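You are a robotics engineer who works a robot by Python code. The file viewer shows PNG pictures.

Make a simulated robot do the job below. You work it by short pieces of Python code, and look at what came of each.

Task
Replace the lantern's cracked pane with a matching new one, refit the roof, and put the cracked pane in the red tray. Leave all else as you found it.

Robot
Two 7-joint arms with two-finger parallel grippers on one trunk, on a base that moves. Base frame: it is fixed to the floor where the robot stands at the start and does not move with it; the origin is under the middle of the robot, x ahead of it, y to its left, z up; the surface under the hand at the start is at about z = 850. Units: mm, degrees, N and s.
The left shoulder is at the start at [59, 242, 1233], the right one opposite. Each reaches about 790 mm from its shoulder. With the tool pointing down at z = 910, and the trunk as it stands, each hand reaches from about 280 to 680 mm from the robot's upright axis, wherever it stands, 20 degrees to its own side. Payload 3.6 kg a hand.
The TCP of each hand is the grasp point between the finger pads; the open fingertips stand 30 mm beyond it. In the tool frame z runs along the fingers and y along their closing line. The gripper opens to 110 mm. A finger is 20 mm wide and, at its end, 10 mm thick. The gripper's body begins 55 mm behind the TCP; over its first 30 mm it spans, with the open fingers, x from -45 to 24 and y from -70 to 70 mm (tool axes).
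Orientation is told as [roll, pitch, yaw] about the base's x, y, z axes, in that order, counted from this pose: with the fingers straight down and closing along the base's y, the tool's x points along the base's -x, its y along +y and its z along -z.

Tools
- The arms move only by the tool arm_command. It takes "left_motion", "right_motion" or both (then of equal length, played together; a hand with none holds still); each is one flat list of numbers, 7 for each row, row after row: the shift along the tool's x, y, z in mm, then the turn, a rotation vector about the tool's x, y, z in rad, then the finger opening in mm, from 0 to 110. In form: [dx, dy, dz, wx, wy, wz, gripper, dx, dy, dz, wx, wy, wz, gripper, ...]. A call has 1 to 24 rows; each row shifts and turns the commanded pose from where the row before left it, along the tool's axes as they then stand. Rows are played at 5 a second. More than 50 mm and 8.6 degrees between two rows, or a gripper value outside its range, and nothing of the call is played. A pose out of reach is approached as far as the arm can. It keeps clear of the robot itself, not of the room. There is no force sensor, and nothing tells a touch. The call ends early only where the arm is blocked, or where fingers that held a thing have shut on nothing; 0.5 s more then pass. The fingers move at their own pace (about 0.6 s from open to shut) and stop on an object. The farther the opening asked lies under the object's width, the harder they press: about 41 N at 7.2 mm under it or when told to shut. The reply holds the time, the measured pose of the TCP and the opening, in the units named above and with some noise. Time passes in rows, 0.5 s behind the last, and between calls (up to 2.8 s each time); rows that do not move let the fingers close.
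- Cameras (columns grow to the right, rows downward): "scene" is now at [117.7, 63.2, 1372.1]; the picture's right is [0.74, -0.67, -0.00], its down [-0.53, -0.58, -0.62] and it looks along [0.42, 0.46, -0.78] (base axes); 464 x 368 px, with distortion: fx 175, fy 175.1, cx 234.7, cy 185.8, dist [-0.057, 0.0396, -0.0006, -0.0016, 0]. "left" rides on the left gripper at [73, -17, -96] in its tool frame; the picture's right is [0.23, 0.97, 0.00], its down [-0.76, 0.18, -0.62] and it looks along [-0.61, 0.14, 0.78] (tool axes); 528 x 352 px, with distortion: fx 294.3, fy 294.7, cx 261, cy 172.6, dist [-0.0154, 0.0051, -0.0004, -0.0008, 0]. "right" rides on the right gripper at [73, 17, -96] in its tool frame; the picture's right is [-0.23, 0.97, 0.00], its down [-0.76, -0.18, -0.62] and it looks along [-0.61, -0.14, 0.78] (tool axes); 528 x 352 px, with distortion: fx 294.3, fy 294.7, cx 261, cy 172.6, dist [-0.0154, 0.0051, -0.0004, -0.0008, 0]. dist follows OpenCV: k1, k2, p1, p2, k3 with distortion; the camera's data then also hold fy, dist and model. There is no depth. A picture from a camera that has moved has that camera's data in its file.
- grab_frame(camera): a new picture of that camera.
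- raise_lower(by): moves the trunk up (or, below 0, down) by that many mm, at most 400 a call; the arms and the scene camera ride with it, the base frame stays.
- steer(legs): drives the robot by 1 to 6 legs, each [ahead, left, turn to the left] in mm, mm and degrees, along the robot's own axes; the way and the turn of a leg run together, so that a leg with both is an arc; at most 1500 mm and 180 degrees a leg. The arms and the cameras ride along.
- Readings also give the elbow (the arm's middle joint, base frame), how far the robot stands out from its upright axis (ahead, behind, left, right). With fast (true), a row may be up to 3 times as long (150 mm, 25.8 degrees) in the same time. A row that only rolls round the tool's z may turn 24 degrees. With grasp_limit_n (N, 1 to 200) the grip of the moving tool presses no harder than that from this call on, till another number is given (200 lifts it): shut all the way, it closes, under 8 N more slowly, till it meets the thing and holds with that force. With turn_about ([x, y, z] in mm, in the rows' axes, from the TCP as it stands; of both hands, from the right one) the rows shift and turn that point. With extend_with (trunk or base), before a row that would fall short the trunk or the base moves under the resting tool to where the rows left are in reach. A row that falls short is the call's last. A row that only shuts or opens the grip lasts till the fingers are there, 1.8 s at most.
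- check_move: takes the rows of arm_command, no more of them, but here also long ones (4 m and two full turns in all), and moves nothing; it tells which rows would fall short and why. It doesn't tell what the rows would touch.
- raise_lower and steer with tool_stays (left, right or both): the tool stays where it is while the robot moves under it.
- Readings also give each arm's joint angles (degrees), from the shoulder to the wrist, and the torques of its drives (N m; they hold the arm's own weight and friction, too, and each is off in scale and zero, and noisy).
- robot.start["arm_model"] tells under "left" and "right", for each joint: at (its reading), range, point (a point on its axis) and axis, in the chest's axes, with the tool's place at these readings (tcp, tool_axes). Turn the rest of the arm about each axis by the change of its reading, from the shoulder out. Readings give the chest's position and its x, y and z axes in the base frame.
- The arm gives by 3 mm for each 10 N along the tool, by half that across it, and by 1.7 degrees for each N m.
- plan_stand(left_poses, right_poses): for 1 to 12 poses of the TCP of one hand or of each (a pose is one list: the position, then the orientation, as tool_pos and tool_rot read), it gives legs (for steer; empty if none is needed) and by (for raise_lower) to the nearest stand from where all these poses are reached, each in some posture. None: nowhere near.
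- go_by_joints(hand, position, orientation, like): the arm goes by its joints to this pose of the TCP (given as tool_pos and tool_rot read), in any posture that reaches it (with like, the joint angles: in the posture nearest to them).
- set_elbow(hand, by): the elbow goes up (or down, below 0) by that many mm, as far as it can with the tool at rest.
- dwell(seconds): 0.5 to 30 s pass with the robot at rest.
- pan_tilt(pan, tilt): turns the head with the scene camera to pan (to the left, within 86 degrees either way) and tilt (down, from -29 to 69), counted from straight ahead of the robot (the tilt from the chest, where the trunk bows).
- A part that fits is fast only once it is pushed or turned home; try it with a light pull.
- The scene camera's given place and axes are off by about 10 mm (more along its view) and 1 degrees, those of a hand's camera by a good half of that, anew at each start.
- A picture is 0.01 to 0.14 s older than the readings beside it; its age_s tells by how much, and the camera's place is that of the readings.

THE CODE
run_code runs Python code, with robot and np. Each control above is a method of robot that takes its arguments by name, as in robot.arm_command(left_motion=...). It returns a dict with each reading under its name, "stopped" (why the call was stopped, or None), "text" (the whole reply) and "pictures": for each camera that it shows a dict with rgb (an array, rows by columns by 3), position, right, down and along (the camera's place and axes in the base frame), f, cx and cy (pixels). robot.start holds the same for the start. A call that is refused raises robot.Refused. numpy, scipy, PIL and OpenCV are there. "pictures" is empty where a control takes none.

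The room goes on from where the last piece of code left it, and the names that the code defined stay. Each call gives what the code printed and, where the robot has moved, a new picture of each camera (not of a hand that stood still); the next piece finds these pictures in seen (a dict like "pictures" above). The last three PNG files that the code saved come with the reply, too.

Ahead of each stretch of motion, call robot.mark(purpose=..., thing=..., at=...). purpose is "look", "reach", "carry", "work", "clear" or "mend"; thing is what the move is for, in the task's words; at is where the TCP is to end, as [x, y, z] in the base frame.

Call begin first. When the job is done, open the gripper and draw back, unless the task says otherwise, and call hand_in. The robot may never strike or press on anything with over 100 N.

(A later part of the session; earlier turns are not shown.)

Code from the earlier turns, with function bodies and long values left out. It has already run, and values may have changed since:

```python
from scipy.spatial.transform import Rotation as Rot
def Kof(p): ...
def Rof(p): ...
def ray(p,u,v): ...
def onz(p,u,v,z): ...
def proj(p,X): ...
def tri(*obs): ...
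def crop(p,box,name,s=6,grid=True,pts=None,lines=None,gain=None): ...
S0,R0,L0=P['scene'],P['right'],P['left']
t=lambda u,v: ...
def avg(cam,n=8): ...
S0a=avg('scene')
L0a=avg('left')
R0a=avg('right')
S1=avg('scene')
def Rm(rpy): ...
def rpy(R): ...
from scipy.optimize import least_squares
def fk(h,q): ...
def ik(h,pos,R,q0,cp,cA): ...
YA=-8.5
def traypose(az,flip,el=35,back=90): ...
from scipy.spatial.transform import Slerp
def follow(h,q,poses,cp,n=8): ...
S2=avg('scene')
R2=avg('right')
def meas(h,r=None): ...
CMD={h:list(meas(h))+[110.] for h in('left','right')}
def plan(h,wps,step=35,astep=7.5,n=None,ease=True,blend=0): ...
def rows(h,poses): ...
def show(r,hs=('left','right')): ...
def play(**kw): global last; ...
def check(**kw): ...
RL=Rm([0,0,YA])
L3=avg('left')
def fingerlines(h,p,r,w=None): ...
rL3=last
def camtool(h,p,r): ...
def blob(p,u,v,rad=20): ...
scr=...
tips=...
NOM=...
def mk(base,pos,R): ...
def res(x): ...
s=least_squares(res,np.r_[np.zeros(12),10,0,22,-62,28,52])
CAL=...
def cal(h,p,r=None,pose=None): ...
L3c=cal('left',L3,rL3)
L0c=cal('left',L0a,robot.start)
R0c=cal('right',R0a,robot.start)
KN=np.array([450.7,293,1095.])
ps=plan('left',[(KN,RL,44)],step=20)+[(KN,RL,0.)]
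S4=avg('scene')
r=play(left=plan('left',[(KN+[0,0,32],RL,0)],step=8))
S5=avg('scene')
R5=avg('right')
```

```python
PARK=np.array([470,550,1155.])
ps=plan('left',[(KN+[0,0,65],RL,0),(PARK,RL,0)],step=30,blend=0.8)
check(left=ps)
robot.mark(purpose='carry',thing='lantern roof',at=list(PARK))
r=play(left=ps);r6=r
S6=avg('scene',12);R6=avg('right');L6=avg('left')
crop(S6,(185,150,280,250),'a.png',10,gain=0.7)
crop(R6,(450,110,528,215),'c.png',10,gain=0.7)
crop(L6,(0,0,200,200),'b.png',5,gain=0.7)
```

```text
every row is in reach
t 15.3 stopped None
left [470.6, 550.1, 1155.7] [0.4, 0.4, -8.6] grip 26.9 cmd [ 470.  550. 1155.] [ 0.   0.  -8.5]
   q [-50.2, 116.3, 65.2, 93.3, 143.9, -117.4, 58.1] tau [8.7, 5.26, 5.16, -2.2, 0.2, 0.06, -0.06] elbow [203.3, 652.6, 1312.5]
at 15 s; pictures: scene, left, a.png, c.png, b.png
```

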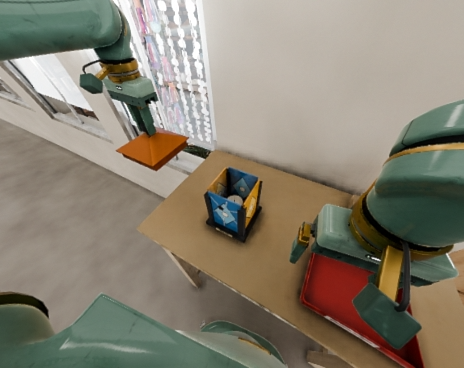

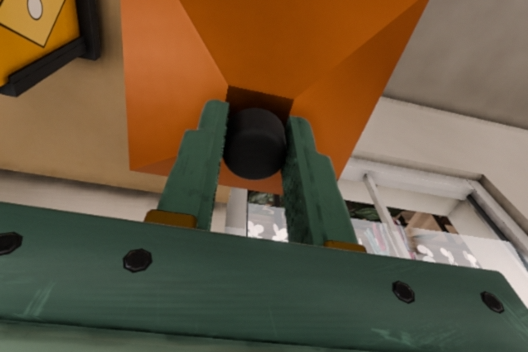

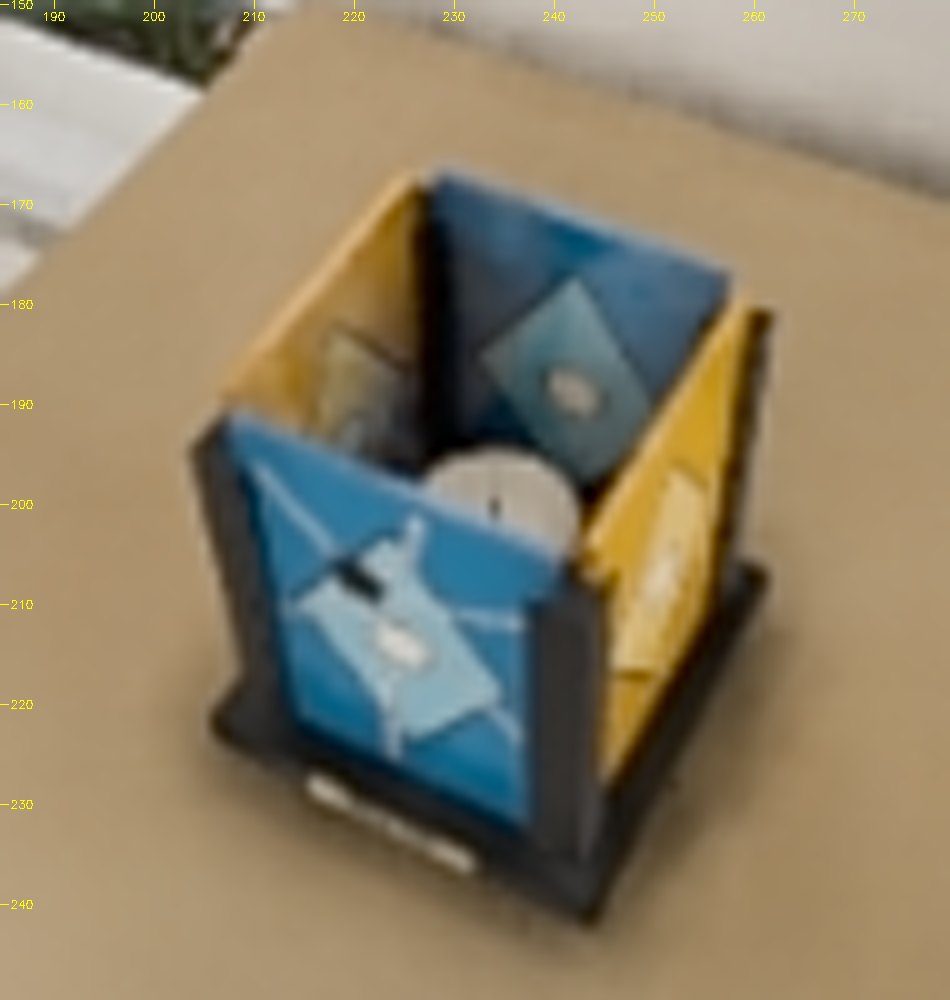

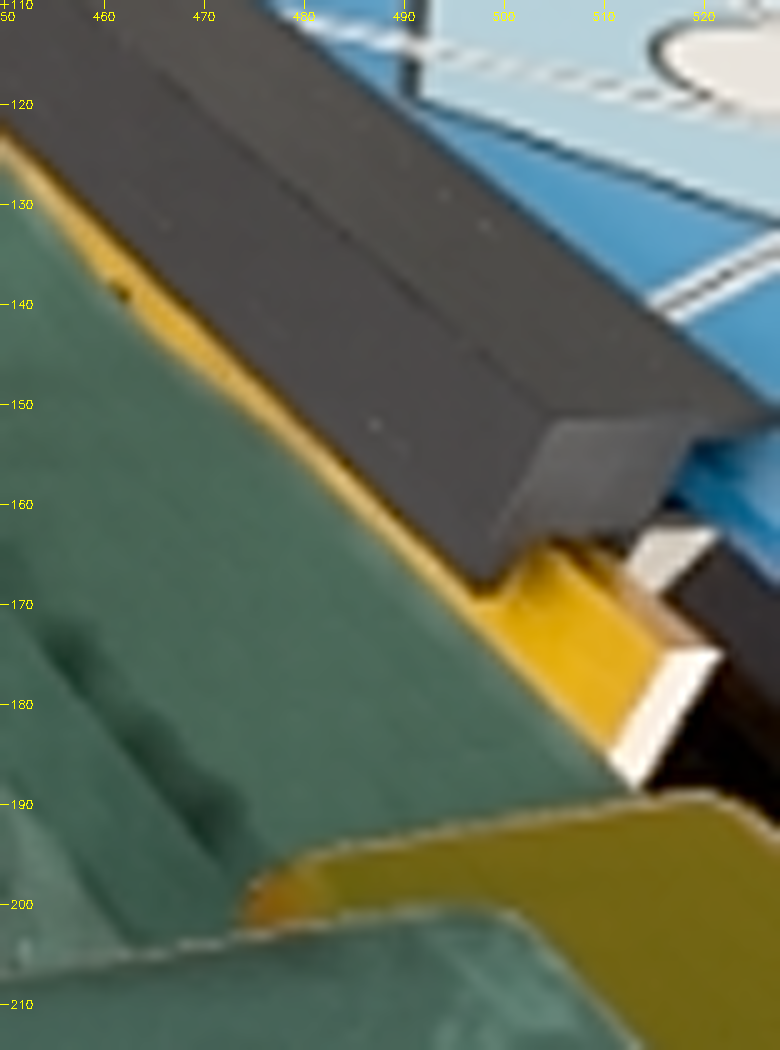

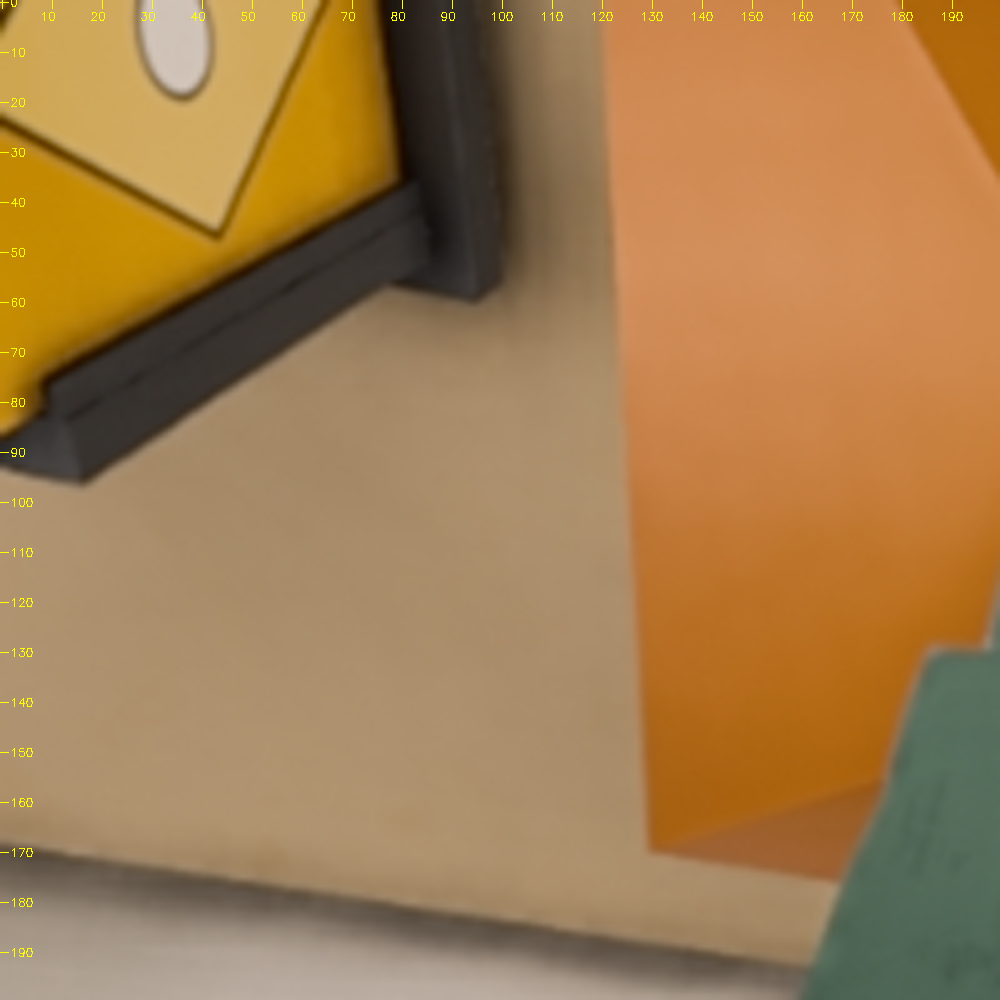

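```python
LC=np.array([451.3,293,0.]);ex=np.array([np.cos(np.radians(YA)),np.sin(np.radians(YA)),0]);ey=np.array([-ex[1],ex[0],0]);ez=np.array([0,0,1.])
E=np.stack([ex,ey,ez],1)
toL=lambda X:(np.array(X)-LC)@E
frL=lambda x:LC+E@np.array(x,float)
R6c=cal('right',R6,r6);L6c=cal('left',L6,r6)
for z in(1010,1020,1030):
    print(z,[toL(onz(S6,*q,z)) for q in[(207.7,191),(241,204.3),(228.3,166.7),(258,177),(243.3,204),(259,178.5)]])
print('post foot',toL(onz(R6c,433,87.5,867.5)),toL(onz(L6c,85.5,50,867.5)))
for z in(995,1000,1005,1010):print('post top',toL(onz(R6c,504.5,151.5,z)),toL(onz(L6c,16.5,96,z)),toL(onz(S6,243.7,212,z)))
for z in(1010,1015,1020,1025):print('amber corner',toL(onz(R6c,516,174.5,z)),toL(onz(R6c,521.8,174.5,z)))
```

```text
1010 [array([ -47.6,   51.6, 1010. ]), array([ -44.2,  -49.4, 1010. ]), array([  65.8,   51. , 1010. ]), array([  68.1,  -48.8, 1010. ]), array([ -40.5,  -54.2, 1010. ]), array([  63.7,  -53.9, 1010. ])]
1020 [array([ -54. ,   45.8, 1020. ]), array([ -50.8,  -52.4, 1020. ]), array([  56.2,   45.2, 1020. ]), array([  58.4,  -51.9, 1020. ]), array([ -47.2,  -57.1, 1020. ]), array([  54.2,  -56.8, 1020. ])]
1030 [array([ -60.5,   40. , 1030. ]), array([ -57.4,  -55.5, 1030. ]), array([  46.6,   39.4, 1030. ]), array([  48.8,  -55. , 1030. ]), array([ -53.9,  -60. , 1030. ]), array([  44.7,  -59.7, 1030. ])]
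post foot [-59.4 -60.  867.5] [ 63.2  62.8 867.5]
post top [-54.8 -56.  995. ] [ 68.   57.4 995. ] [-52.9 -62.1 995. ]
post top [ -58.6  -60.7 1000. ] [  64.9   61.1 1000. ] [ -55.9  -63.4 1000. ]
post top [ -62.4  -65.5 1005. ] [  61.9   64.7 1005. ] [ -59.   -64.7 1005. ]
post top [ -66.2  -70.2 1010. ] [  58.8   68.4 1010. ] [ -62.  -66. 1010.]
amber corner [ -41.3  -50.4 1010. ] [ -40.9  -45.5 1010. ]
amber corner [ -45.7  -55.7 1015. ] [ -45.3  -50.9 1015. ]
amber corner [ -50.2  -60.9 1020. ] [ -49.8  -56.3 1020. ]
amber corner [ -54.6  -66.1 1025. ] [ -54.2  -61.6 1025. ]
at 15 s; pictures: none, as the robot has not moved
```

```python
RR=Rm([0,0,YA-90])
CMD['right'][:2]=meas('right')
tgt=frL([-54.5,0,1075])
ps=plan('right',[(tgt,RR,34)],astep=8)
check(right=ps)
robot.mark(purpose='reach',thing='cracked pane',at=list(tgt))
r=play(right=ps);r7=r
R7=avg('right');S7=avg('scene')
crop(R7,(0,0,528,352),'a.png',3,gain=0.75)
```

```text
every row is in reach
t 18.9 stopped None
right [397.3, 301.0, 1075.4] [0.2, -0.1, -98.2] grip 34.3 cmd [ 397.4  301.1 1075. ] [  0.    0.  -98.5]
   q [102.8, -15.6, -91.5, 71.2, -117.7, 108.1, -30.0] tau [17.2, 2.51, 9.42, -1.9, -0.2, 0.09, 0.13] elbow [347.7, 16.5, 1267.2]
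at 19 s; pictures: scene, right, a.png
```

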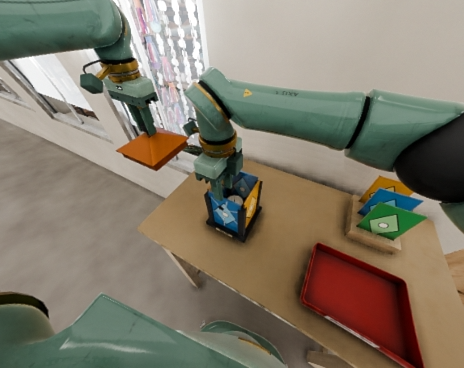

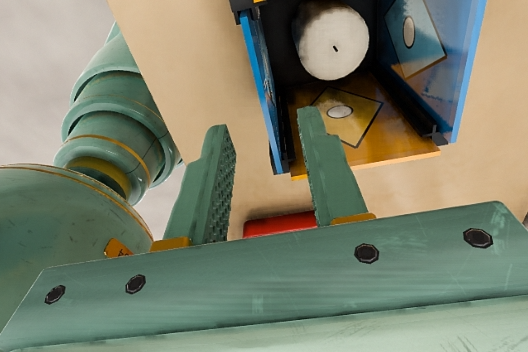

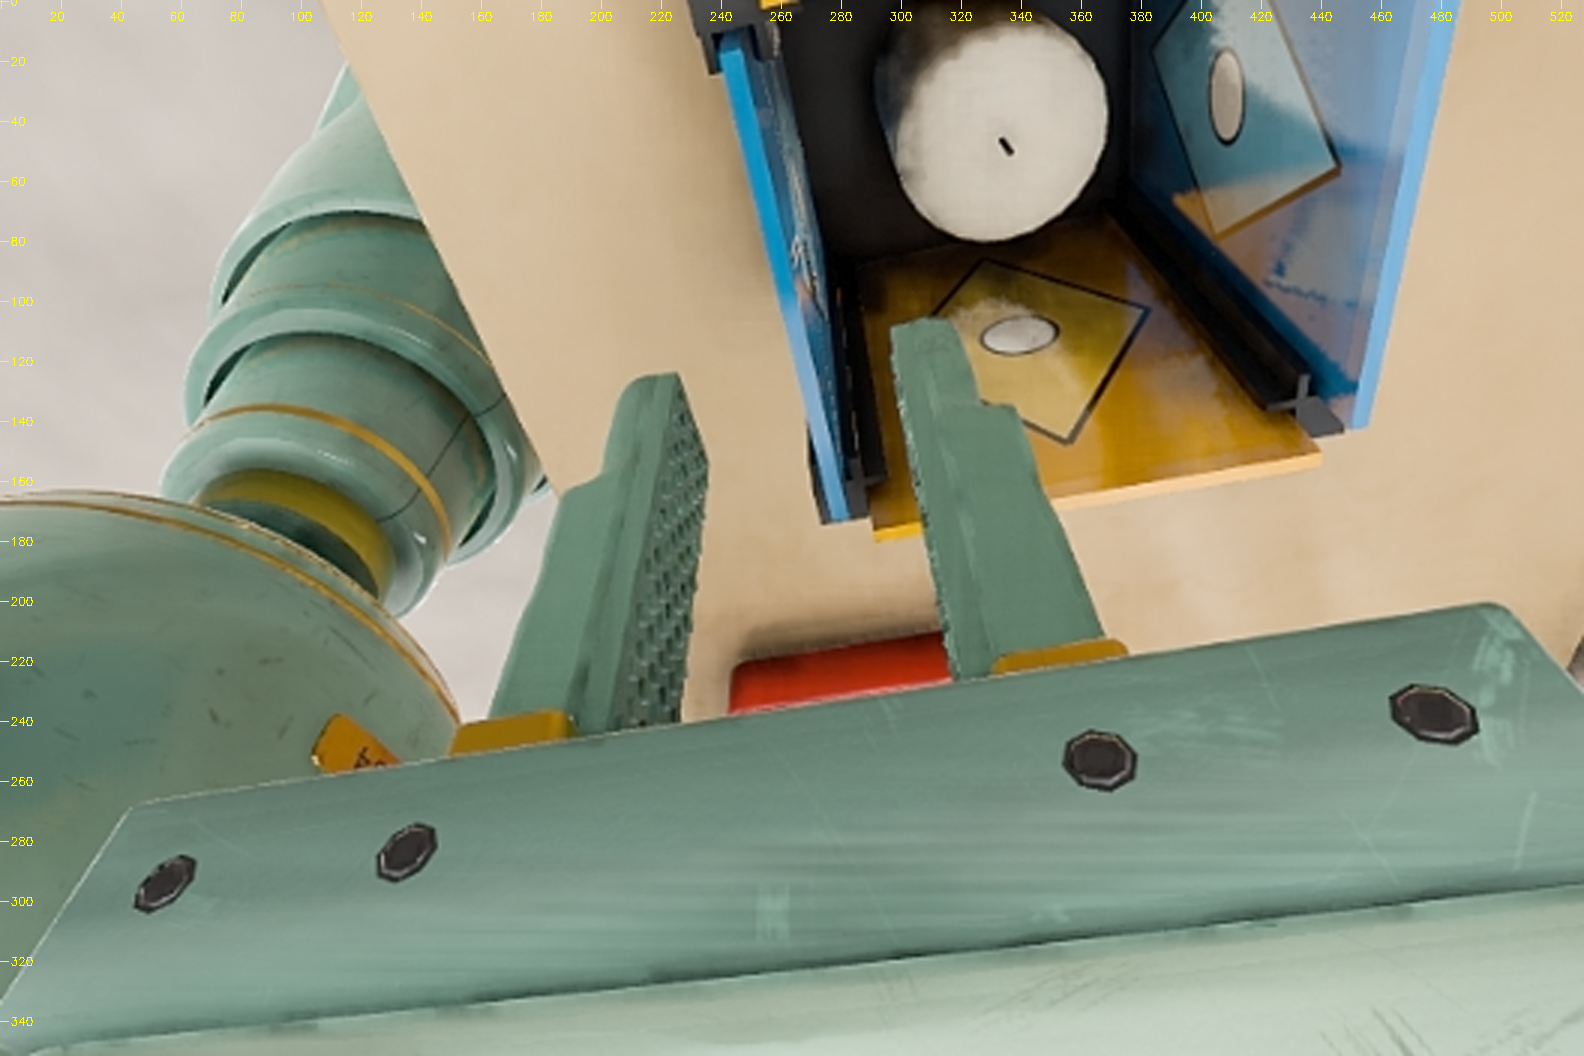

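```python
R7c=cal('right',R7,r7)
crop(R7c,(215,0,285,50),'a.png',14,gain=0.55)
crop(R7c,(210,95,320,190),'b.png',10,gain=0.55,lines=fingerlines('right',R7c,r7))
crop(R7c,(405,105,475,165),'c.png',14,gain=0.55)
```

```text
at 19 s; pictures: a.png, b.png, c.png
```

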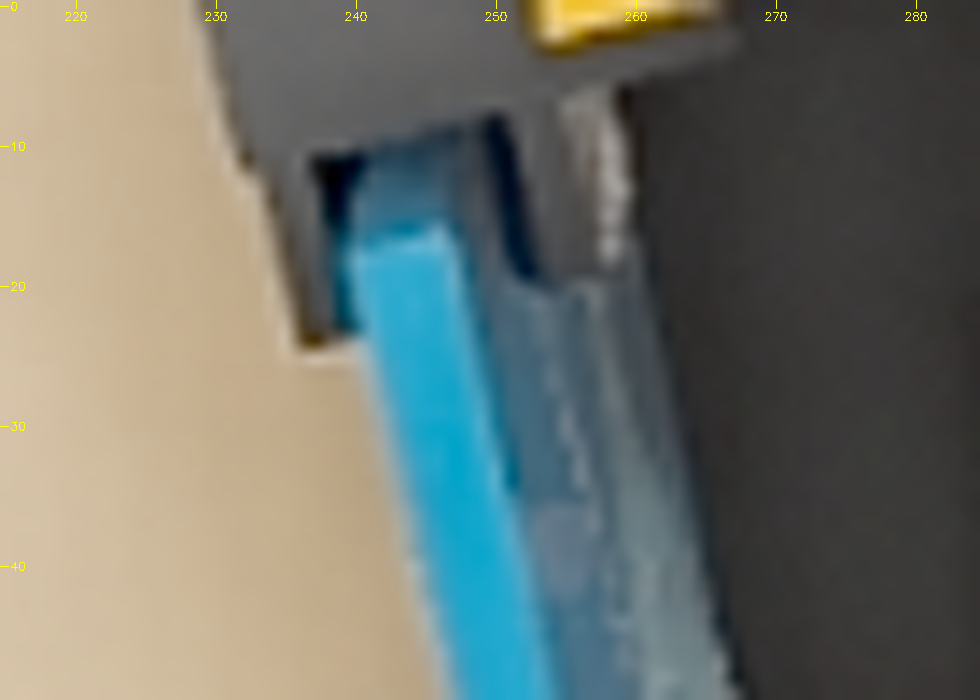

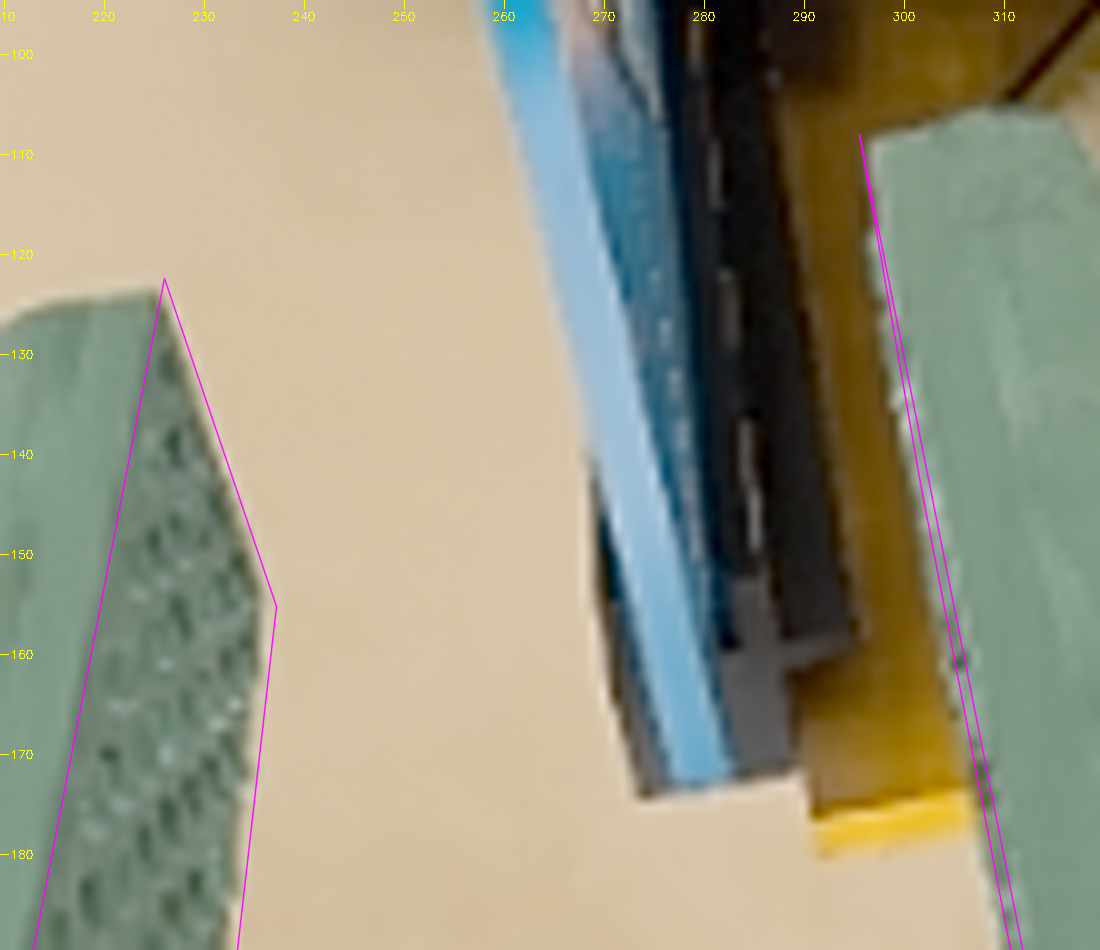

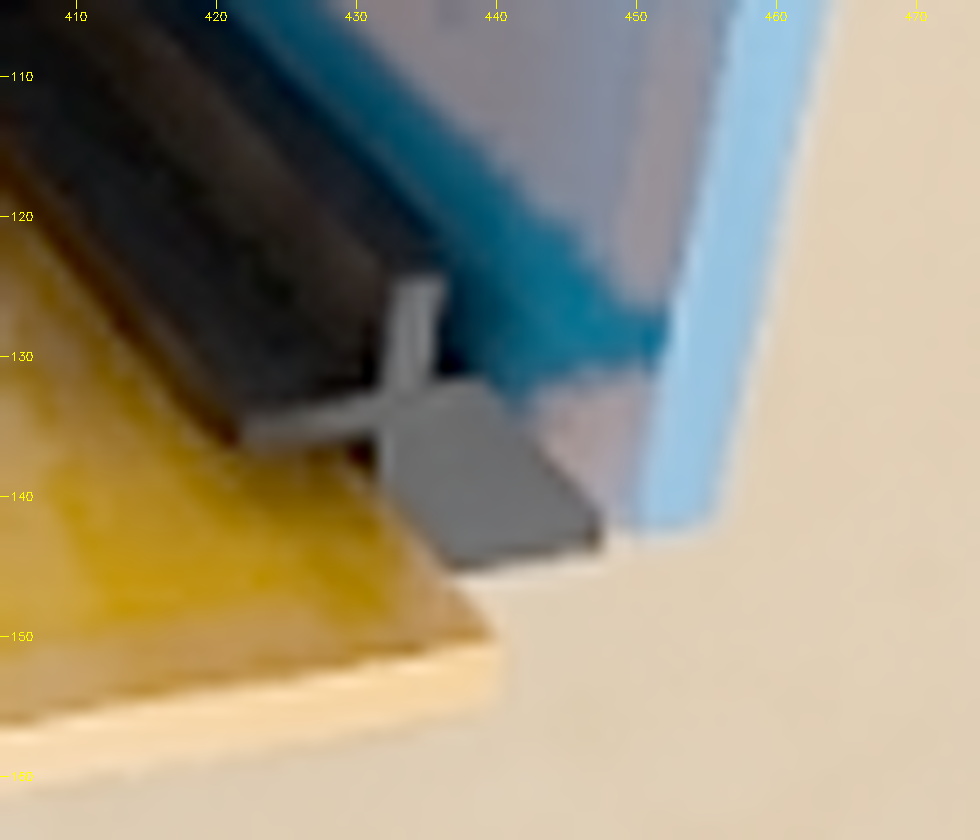

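```python
for z in(1015,1018,1021):
    print(z,[toL(onz(R7c,*q,z)) for q in[(239.4,17.2),(246.8,15.5),(277.2,173.5),(283,172.5),(450,142.5),(455.5,142),(291,176.5),(440,150)]])
for z in(1000,1003):
    print(z,'groove',[toL(onz(R7c,*q,z)) for q in[(236.6,10.7),(250.6,7.7),(239.5,24),(253.2,20),(283.5,159.5),(282.7,152.3),(273.5,174.3),(447.5,143.5),(435.5,132)]])
print(toL(tri((R7c,279.9,173),(S6,241,204.3))[0]),toL(tri((R7c,243,16.3),(S6,207.7,191))[0]))
X,e=tri((R7c,291,176.5),(R6c,521.8,174.5));print(toL(X),e)
X,e=tri((R7c,273.5,174.3),(R6c,504.5,151.5));print(toL(X),e)
print(toL(meas('right')[0]))
crop(S7,(335,165,435,265),'a.png',10,gain=0.8)
```

```text
1015 [array([ -56.2,   48. , 1015. ]), array([ -52.5,   47.9, 1015. ]), array([ -56.4,  -51.3, 1015. ]), array([ -52.4,  -51.3, 1015. ]), array([  56.2,  -50.9, 1015. ]), array([  59.6,  -51.3, 1015. ]), array([ -47.6,  -56. , 1015. ]), array([  50.8,  -55.6, 1015. ])]
1018 [array([ -55.9,   48.5, 1018. ]), array([ -52.3,   48.4, 1018. ]), array([ -56.1,  -48.9, 1018. ]), array([ -52.1,  -48.9, 1018. ]), array([  54.4,  -48.5, 1018. ]), array([  57.8,  -48.9, 1018. ]), array([ -47.4,  -53.6, 1018. ]), array([  49.1,  -53.1, 1018. ])]
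1021 [array([ -55.6,   49. , 1021. ]), array([ -52.,   49., 1021.]), array([ -55.8,  -46.5, 1021. ]), array([ -51.9,  -46.5, 1021. ]), array([  52.6,  -46.1, 1021. ]), array([  55.9,  -46.5, 1021. ]), array([ -47.3,  -51.1, 1021. ]), array([  47.4,  -50.6, 1021. ])]
1000 groove [array([ -58.4,   48.8, 1000. ]), array([ -50.9,   48.5, 1000. ]), array([ -58.6,   42.3, 1000. ]), array([ -50.9,   42.6, 1000. ]), array([ -51.1,  -51.5, 1000. ]), array([ -50.6,  -45.1, 1000. ]), array([ -60.9,  -63.4, 1000. ]), array([  63.7,  -63.3, 1000. ]), array([  54.1,  -51.6, 1000. ])]
1003 groove [array([ -58. ,   49.2, 1003. ]), array([ -50.7,   49. , 1003. ]), array([ -58.2,   42.8, 1003. ]), array([ -50.7,   43.1, 1003. ]), array([ -50.9,  -49.3, 1003. ]), array([ -50.4,  -43. , 1003. ]), array([ -60.5,  -61. , 1003. ]), array([  62. ,  -60.9, 1003. ]), array([  52.5,  -49.4, 1003. ])]
[ -52.3  -50.8 1018.3] [ -53.4   47.7 1017.8]
[ -47.6  -53.8 1017.7] [0.1, 0.1]
[ -60.3  -62.3 1001.7] [0.4, 0.4]
[ -54.6   -0.1 1075.4]
at 19 s; pictures: a.png
```

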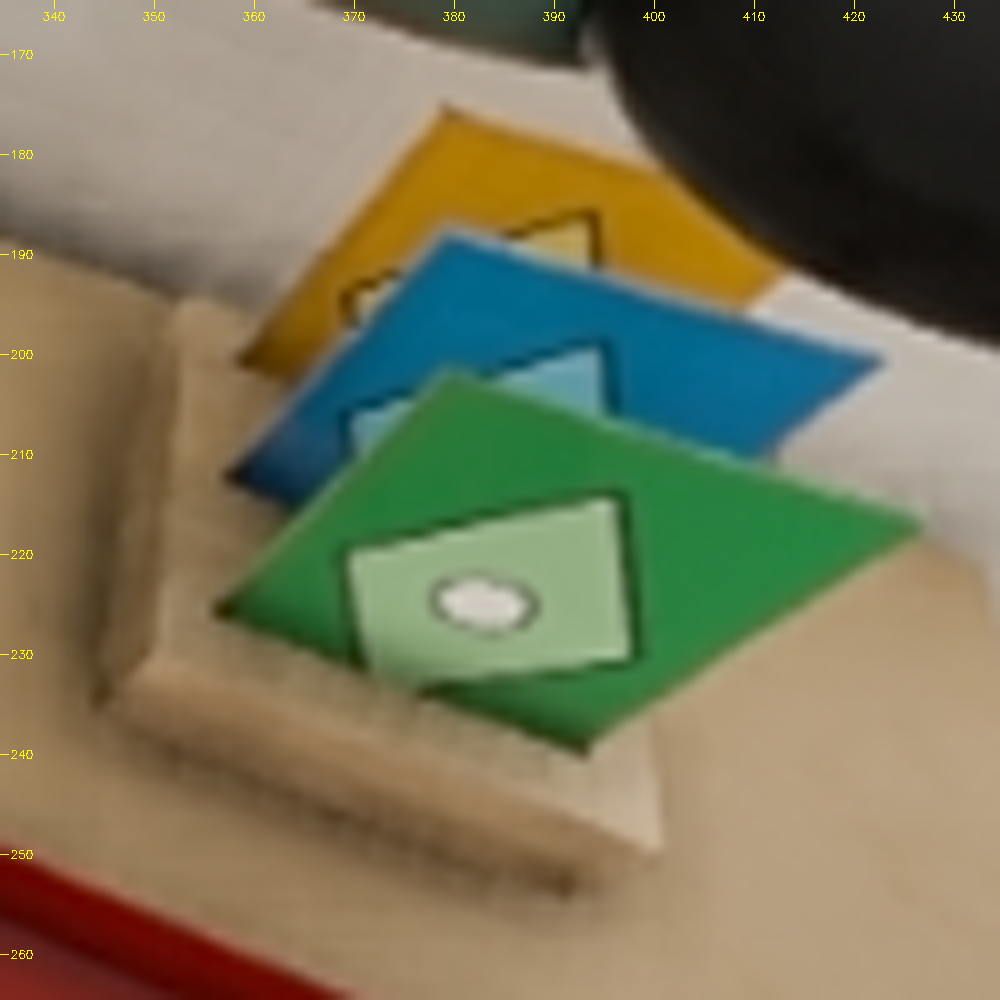

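```python
G1=frL([-54.4,-0.3,1020])
robot.mark(purpose='reach',thing='cracked pane',at=list(G1))
r=play(right=plan('right',[(G1,RR,20)],step=20)+[(G1,RR,0.)],grasp_limit_n=25);r8=r
R8=cal('right',avg('right'),r8);S8=avg('scene')
crop(R8,(130,0,400,260),'a.png',4,gain=0.65)
```

```text
t 21.4 stopped None
right [397.4, 301.1, 1020.9] [0.2, -0.2, -98.4] grip 3.3 cmd [ 397.5  300.7 1020. ] [  0.    0.  -98.5]
   q [96.9, -15.8, -95.2, 71.3, -120.1, 102.9, -26.9] tau [17.84, -0.03, 9.89, -1.85, -0.03, 0.15, 0.12] elbow [350.7, 13.3, 1235.3]
at 21 s; pictures: scene, right, a.png
```

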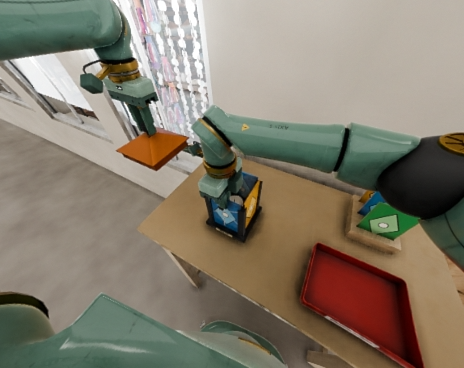

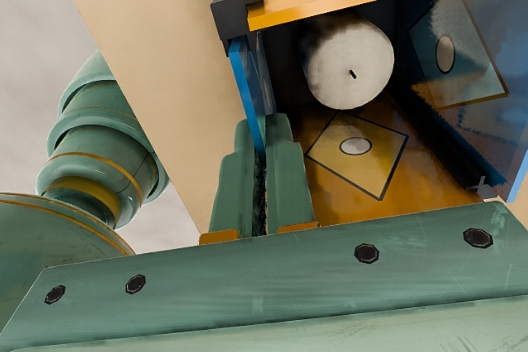

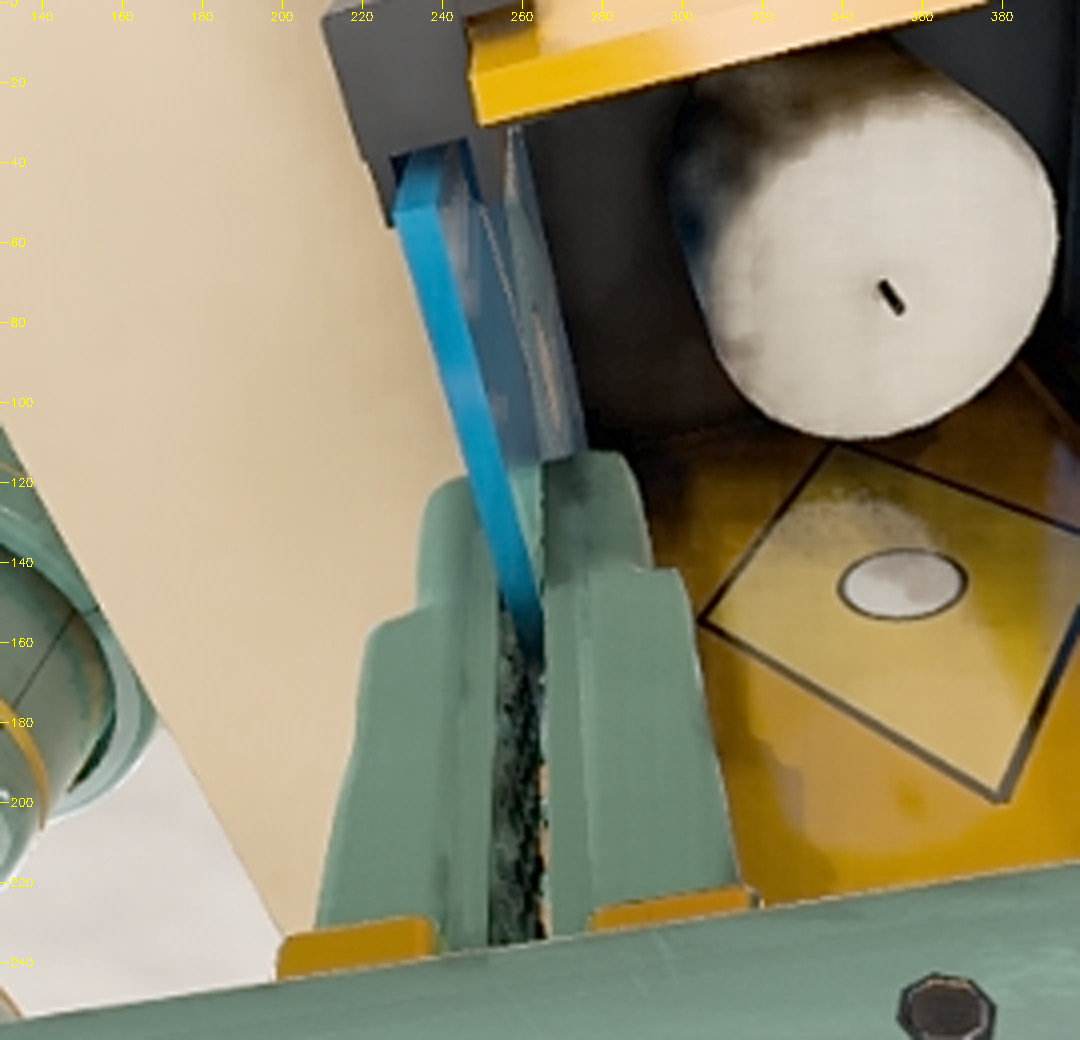

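```python
U1=G1+[0,0,140]
ps=plan('right',[(U1,RR,0)],step=14)
check(right=ps)
robot.mark(purpose='work',thing='cracked pane',at=list(U1))
r=play(right=ps);r9=r
R9=cal('right',avg('right'),r9);S9=avg('scene',12)
crop(R9,(130,0,400,260),'a.png',4,gain=0.65)
crop(S9,(175,110,280,250),'b.png',8,gain=0.7)
```

```text
every row is in reach
t 24.0 stopped None
right [396.7, 301.4, 1161.5] [0.1, 0.0, -98.3] grip 3.4 cmd [ 397.5  300.7 1160. ] [  0.    0.  -98.5]
   q [113.7, -16.6, -87.3, 66.1, -112.4, 116.0, -37.0] tau [17.36, 4.78, 9.23, -2.9, -0.23, 0.06, 0.15] elbow [333.2, 18.3, 1322.9]
at 24 s; pictures: scene, right, a.png, b.png
```

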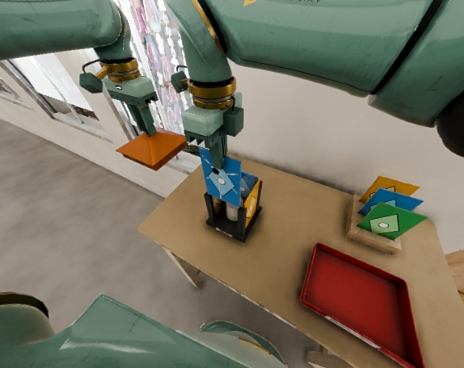

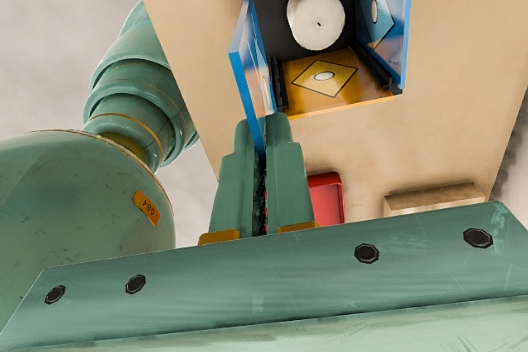

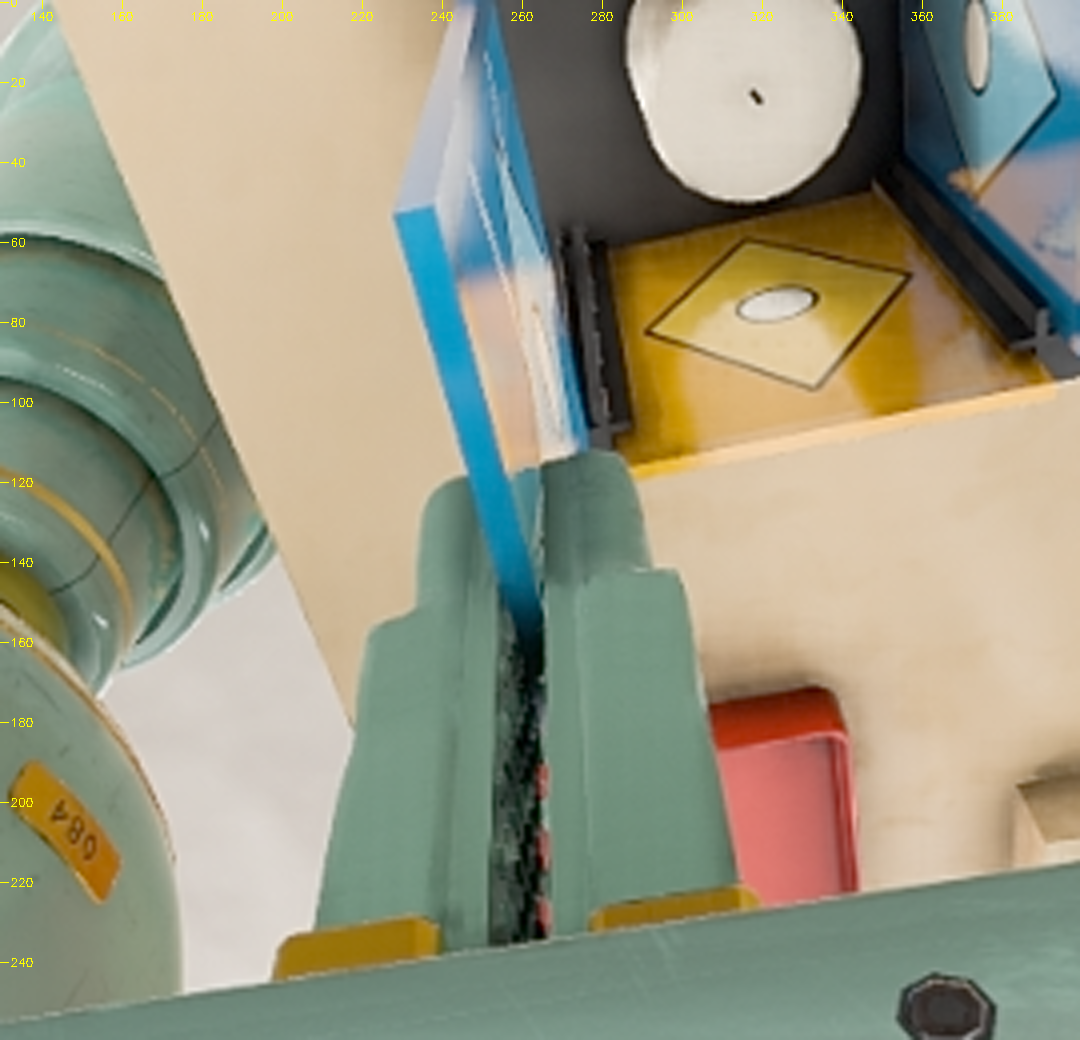

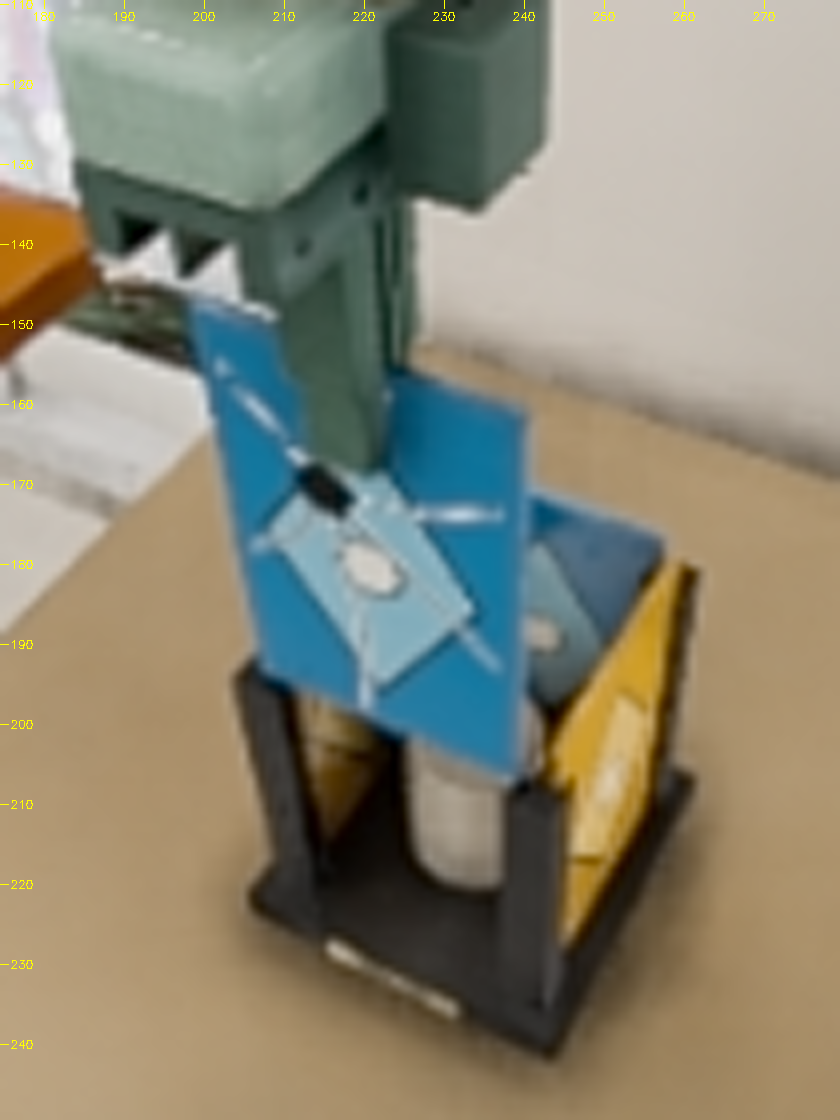

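```python
def onplane(p,u,v,X0,n):
    o,d=ray(p,u,v);return o+d*((np.array(X0)-o)@n)/(d@n)
print('pane',[toL(onplane(S9,*q,frL([-55.5,0,0]),ex)) for q in[(198.3,147),(239.5,161.3),(238.3,207.3),(207,193)]])
tp,R=meas('right',r9)
print('in tool',[R.T@(onplane(R9,*q,tp+R[:,1]*y,R[:,1])-tp) for q,y in[((228,53),-2),((238,50.8),2)]])
for z in(875,880,885):
    print(z,'R0',[onz(R0c,*t(*q),z) for q in [(775,78),(805,485),(335,518),(150,138)]])
    print(z,'S7',[onz(S9,*q,z) for q in [(299.5,302),(316,242.5),(406,280)]],'R9',onz(R9,342,182.5,z))
crop(S9,(285,230,435,368),'a.png',7,gain=0.7)
crop(R0c,(40,5,290,180),'b.png',5,gain=0.8)
print('blue new',tri((S7,379,187.3),(S1,265.2,173)),tri((S7,423,200.5),(S1,295.5,175.3)))
print('green',tri((S7,379,201.3),(S1,264.3,185)),tri((S7,427,217),(S1,297.5,188)))
print('amber',tri((S7,379,175.3),(S1,265.7,162.6)))
```

```text
pane [array([ -55.5,   49.1, 1160.7]), array([ -55.5,  -47.2, 1160.5]), array([ -55.5,  -47.3, 1009.1]), array([ -55.5,   48.3, 1011.3])]
in tool [array([48.1, -2. ,  3.5]), array([49.1,  2. , -0.5])]
875 R0 [array([271.6,  53.2, 875. ]), array([440.9,  27.1, 875. ]), array([ 409.8, -193.9,  875. ]), array([ 240.2, -166.8,  875. ])]
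875 S7 [array([263. ,  49.8, 875. ]), array([435.4,  19.3, 875. ]), array([ 408.9, -206.3,  875. ])] R9 [433.4  18.4 875. ]
880 R0 [array([270.6,  53.5, 880. ]), array([437.3,  27.7, 880. ]), array([ 406.7, -189.8,  880. ]), array([ 239.7, -163.1,  880. ])]
880 S7 [array([261.9,  51. , 880. ]), array([432.5,  20.8, 880. ]), array([ 406.3, -202.5,  880. ])] R9 [433.3  23.1 880. ]
885 R0 [array([269.6,  53.8, 885. ]), array([433.7,  28.4, 885. ]), array([ 403.6, -185.7,  885. ]), array([ 239.2, -159.5,  885. ])]
885 S7 [array([260.7,  52.3, 885. ]), array([429.6,  22.4, 885. ]), array([ 403.6, -198.6,  885. ])] R9 [433.1  27.7 885. ]
blue new (array([ 579.9,  -98.5, 1015.9]), [1.7, 1.7]) (array([ 563.4, -192.2, 1019.3]), [0.7, 0.7])
green (array([ 524. ,  -88.7, 1016.7]), [1.6, 1.6]) (array([ 510.4, -185.6, 1016.5]), [0.8, 0.8])
amber (array([ 632.7, -106.7, 1017.1]), [1.6, 1.6])
at 24 s; pictures: a.png, b.png
```

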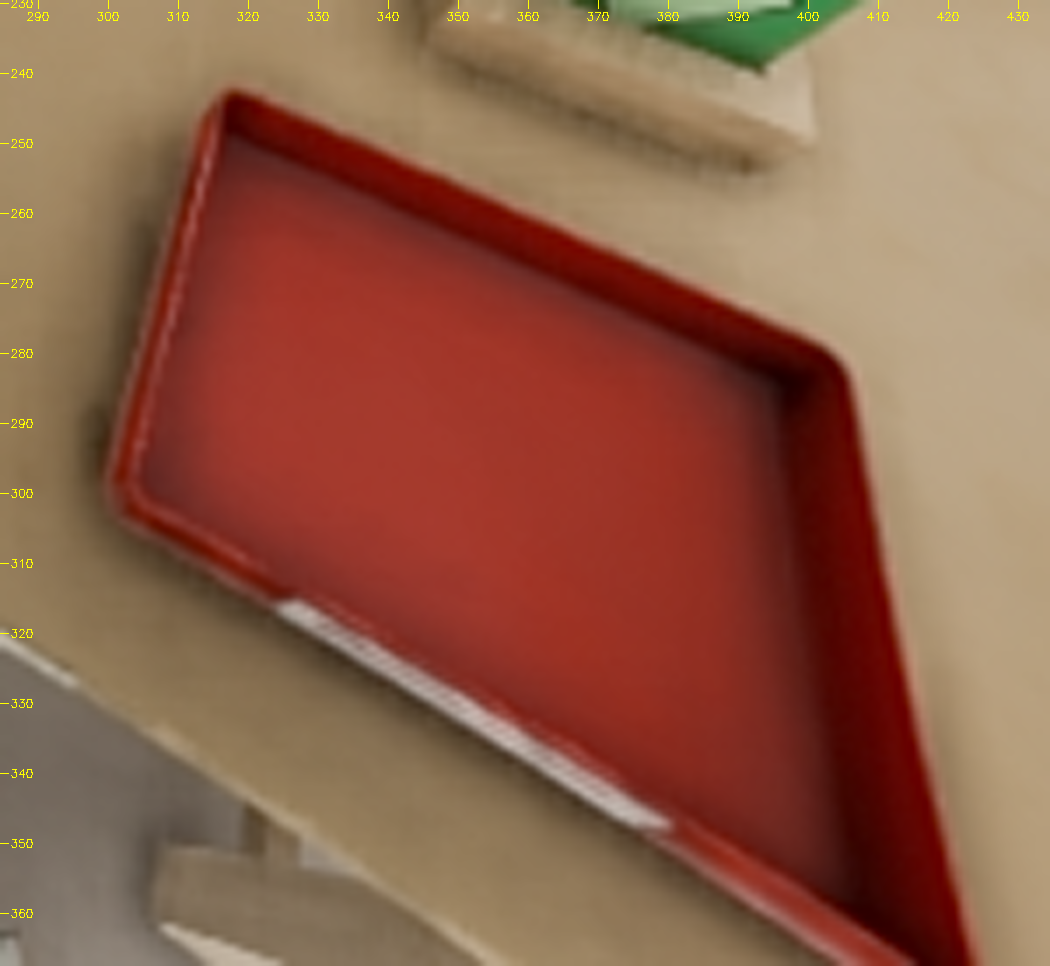

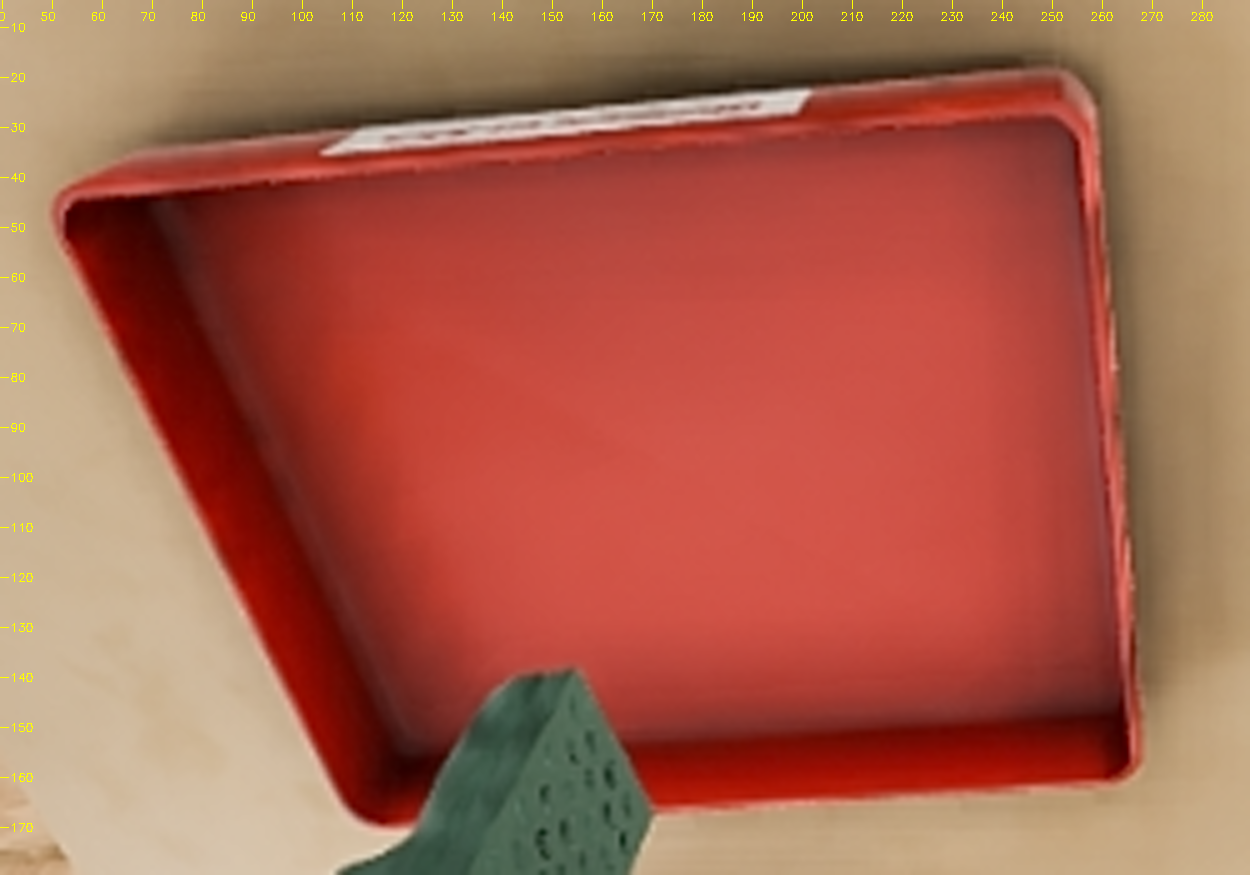

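```python
TC=np.array([336.5,-65.7,0])
for nm,a,b,n in(('far',(200,163),(200,151.5),ex),('right',(78.5,100),(94,100),ey)):
    X=onz(R0c,*a,886);Y=onplane(R0c,*b,X,n);print(nm,(X-TC)@E,(Y-TC)@E)
X=onz(R0c,220,27.3,886);print('near',(X-TC)@E,(onplane(R0c,220,20.5,X,ex)-TC)@E,'left',(onz(R0c,259.5,100,886)-TC)@E)
FLOOR=856.
O=TC+ey*93+ez*FLOOR   # pane's lower edge
def laypose(phi,th,c,w,Tover=None):
    f,t_=np.radians([phi,th]);U=-ey
    a=U*np.cos(t_)+ez*np.sin(t_);n=-U*np.sin(t_)+ez*np.cos(t_)
    T=O+150*(U*np.cos(f)+ez*np.sin(f))-c*a if Tover is None else O+U*Tover[0]+ez*Tover[1]
    z=-a;y=-n
    return T+30*a+n*w/2,np.stack([np.cross(y,z),y,z],1)
PT,RT=laypose(43,43,28.5,4);print(PT,rpy(RT))
from scipy.interpolate import PchipInterpolator
def spline(h,keys):
    """keys: (row index,pos,R,grip)"""
    K=[(0,*CMD[h])]+keys;T=[k[0] for k in K]
    f=PchipInterpolator(T,np.array([k[1] for k in K],float));sl=Slerp(T,Rot.from_matrix([k[2] for k in K]))
    return [(f(i),sl(i).as_matrix(),float(np.interp(i,T,[k[3] for k in K]))) for i in range(1,T[-1]+1)]
def mix(A,B,s): return Slerp([0,1],Rot.from_matrix([A,B]))(s).as_matrix()
ps=spline('right',[(2,U1+[0,0,28],RR,0),(7,[365,130,1180],mix(RR,RT,.3),0),(12,[338,-50,1090],mix(RR,RT,.7),0),(16,PT+[0,0,35],RT,0),(18,PT+[0,0,7],RT,0),(20,PT+[0,0,.5],RT,0)])
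def report(h,ps):
    rr=np.array(rows(h,ps)).reshape(-1,7)
    for (p,R,g),x in zip(ps,rr):
        print(p,round(np.linalg.norm(x[:3])),round(np.degrees(np.linalg.norm(x[3:6])),1),g,'corners',p+R@[49,0,151.5],p+R@[-49,0,151.5])
report('right',ps);check(right=ps)
```

```text
far [ 77.2  16.8 886. ] [ 77.2  12.2 858.3]
right [ -22.7 -104.2  886. ] [  -9.9 -104.2  858.2]
near [-85.5  70.8 886. ] [-85.5  67.1 853.3] left [ -6.1 103.3 886. ]
[334.1 -82.  960.8] [-47.    0.  171.5]
[ 397.5  300.7 1178.6] 19 0.0 0.0 corners [ 404.7  349.2 1027.1] [ 390.2  252.3 1027.1]
[ 397.5  300.7 1188. ] 9 0.0 0.0 corners [ 404.7  349.2 1036.5] [ 390.2  252.3 1036.5]
[ 395.   288.6 1187.6] 12 5.9 0.0 corners [ 401.9  343.  1038.2] [ 378.9  247.8 1034.6]
[ 388.9  257.5 1186.6] 32 5.9 0.0 corners [ 396.1  317.8 1039.4] [ 364.5  225.2 1032.6]
[ 380.7  215.3 1184.9] 43 5.9 0.0 corners [ 388.7  281.3 1040.3] [ 348.9  192.3 1030.6]
[ 372.1  170.2 1182.7] 46 5.9 0.0 corners [ 381.7  241.7 1040.8] [ 333.8  157.  1028.7]
[ 365.  130. 1180.] 41 5.9 0.0 corners [ 376.5  206.7 1040.9] [ 321.   127.2 1027. ]
[ 358.7   90.9 1172. ] 40 7.9 0.0 corners [ 373.7  174.  1037.1] [ 308.6  102.5 1021.3]
[ 352.    47.5 1156. ] 47 7.9 0.0 corners [ 371.5  136.4 1025.4] [ 297.8   74.  1008.7]
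[ 345.8    5.7 1135. ] 47 7.9 0.0 corners [ 370.5   99.5 1008.7] [289.3  47.2 992.1]
[ 340.9  -28.7 1112. ] 42 7.9 0.0 corners [371.5  69.  990.1] [284.1  27.7 974.4]
[ 338.  -50. 1090.] 31 7.9 0.0 corners [375.2  50.7 972.4] [282.9  20.8 958.5]
[ 336.5  -62.2 1066.9] 26 7.4 0.0 corners [380.2  40.4 953.3] [284.7  21.6 941.8]
[ 335.2  -72.4 1041.2] 28 7.4 0.0 corners [385.9  31.1 931.2] [288.5  23.5 923. ]
[ 334.4  -79.4 1016.3] 26 7.4 0.0 corners [392.1  24.  909.8] [294.2  27.6 905.4]
[334.1 -82.  995.8] 21 7.4 0.0 corners [398.9  20.4 892.5] [302.   34.9 892.5]
[334.1 -82.  978.8] 17 0.0 0.0 corners [398.9  20.4 875.5] [302.   34.9 875.5]
[334.1 -82.  967.8] 11 0.0 0.0 corners [398.9  20.4 864.5] [302.   34.9 864.5]
[334.1 -82.  963.2] 5 0.0 0.0 corners [398.9  20.4 859.9] [302.   34.9 859.9]
[334.1 -82.  961.3] 2 0.0 0.0 corners [398.9  20.4 858. ] [302.   34.9 858. ]
every row is in reach
at 24 s; pictures: scene
```

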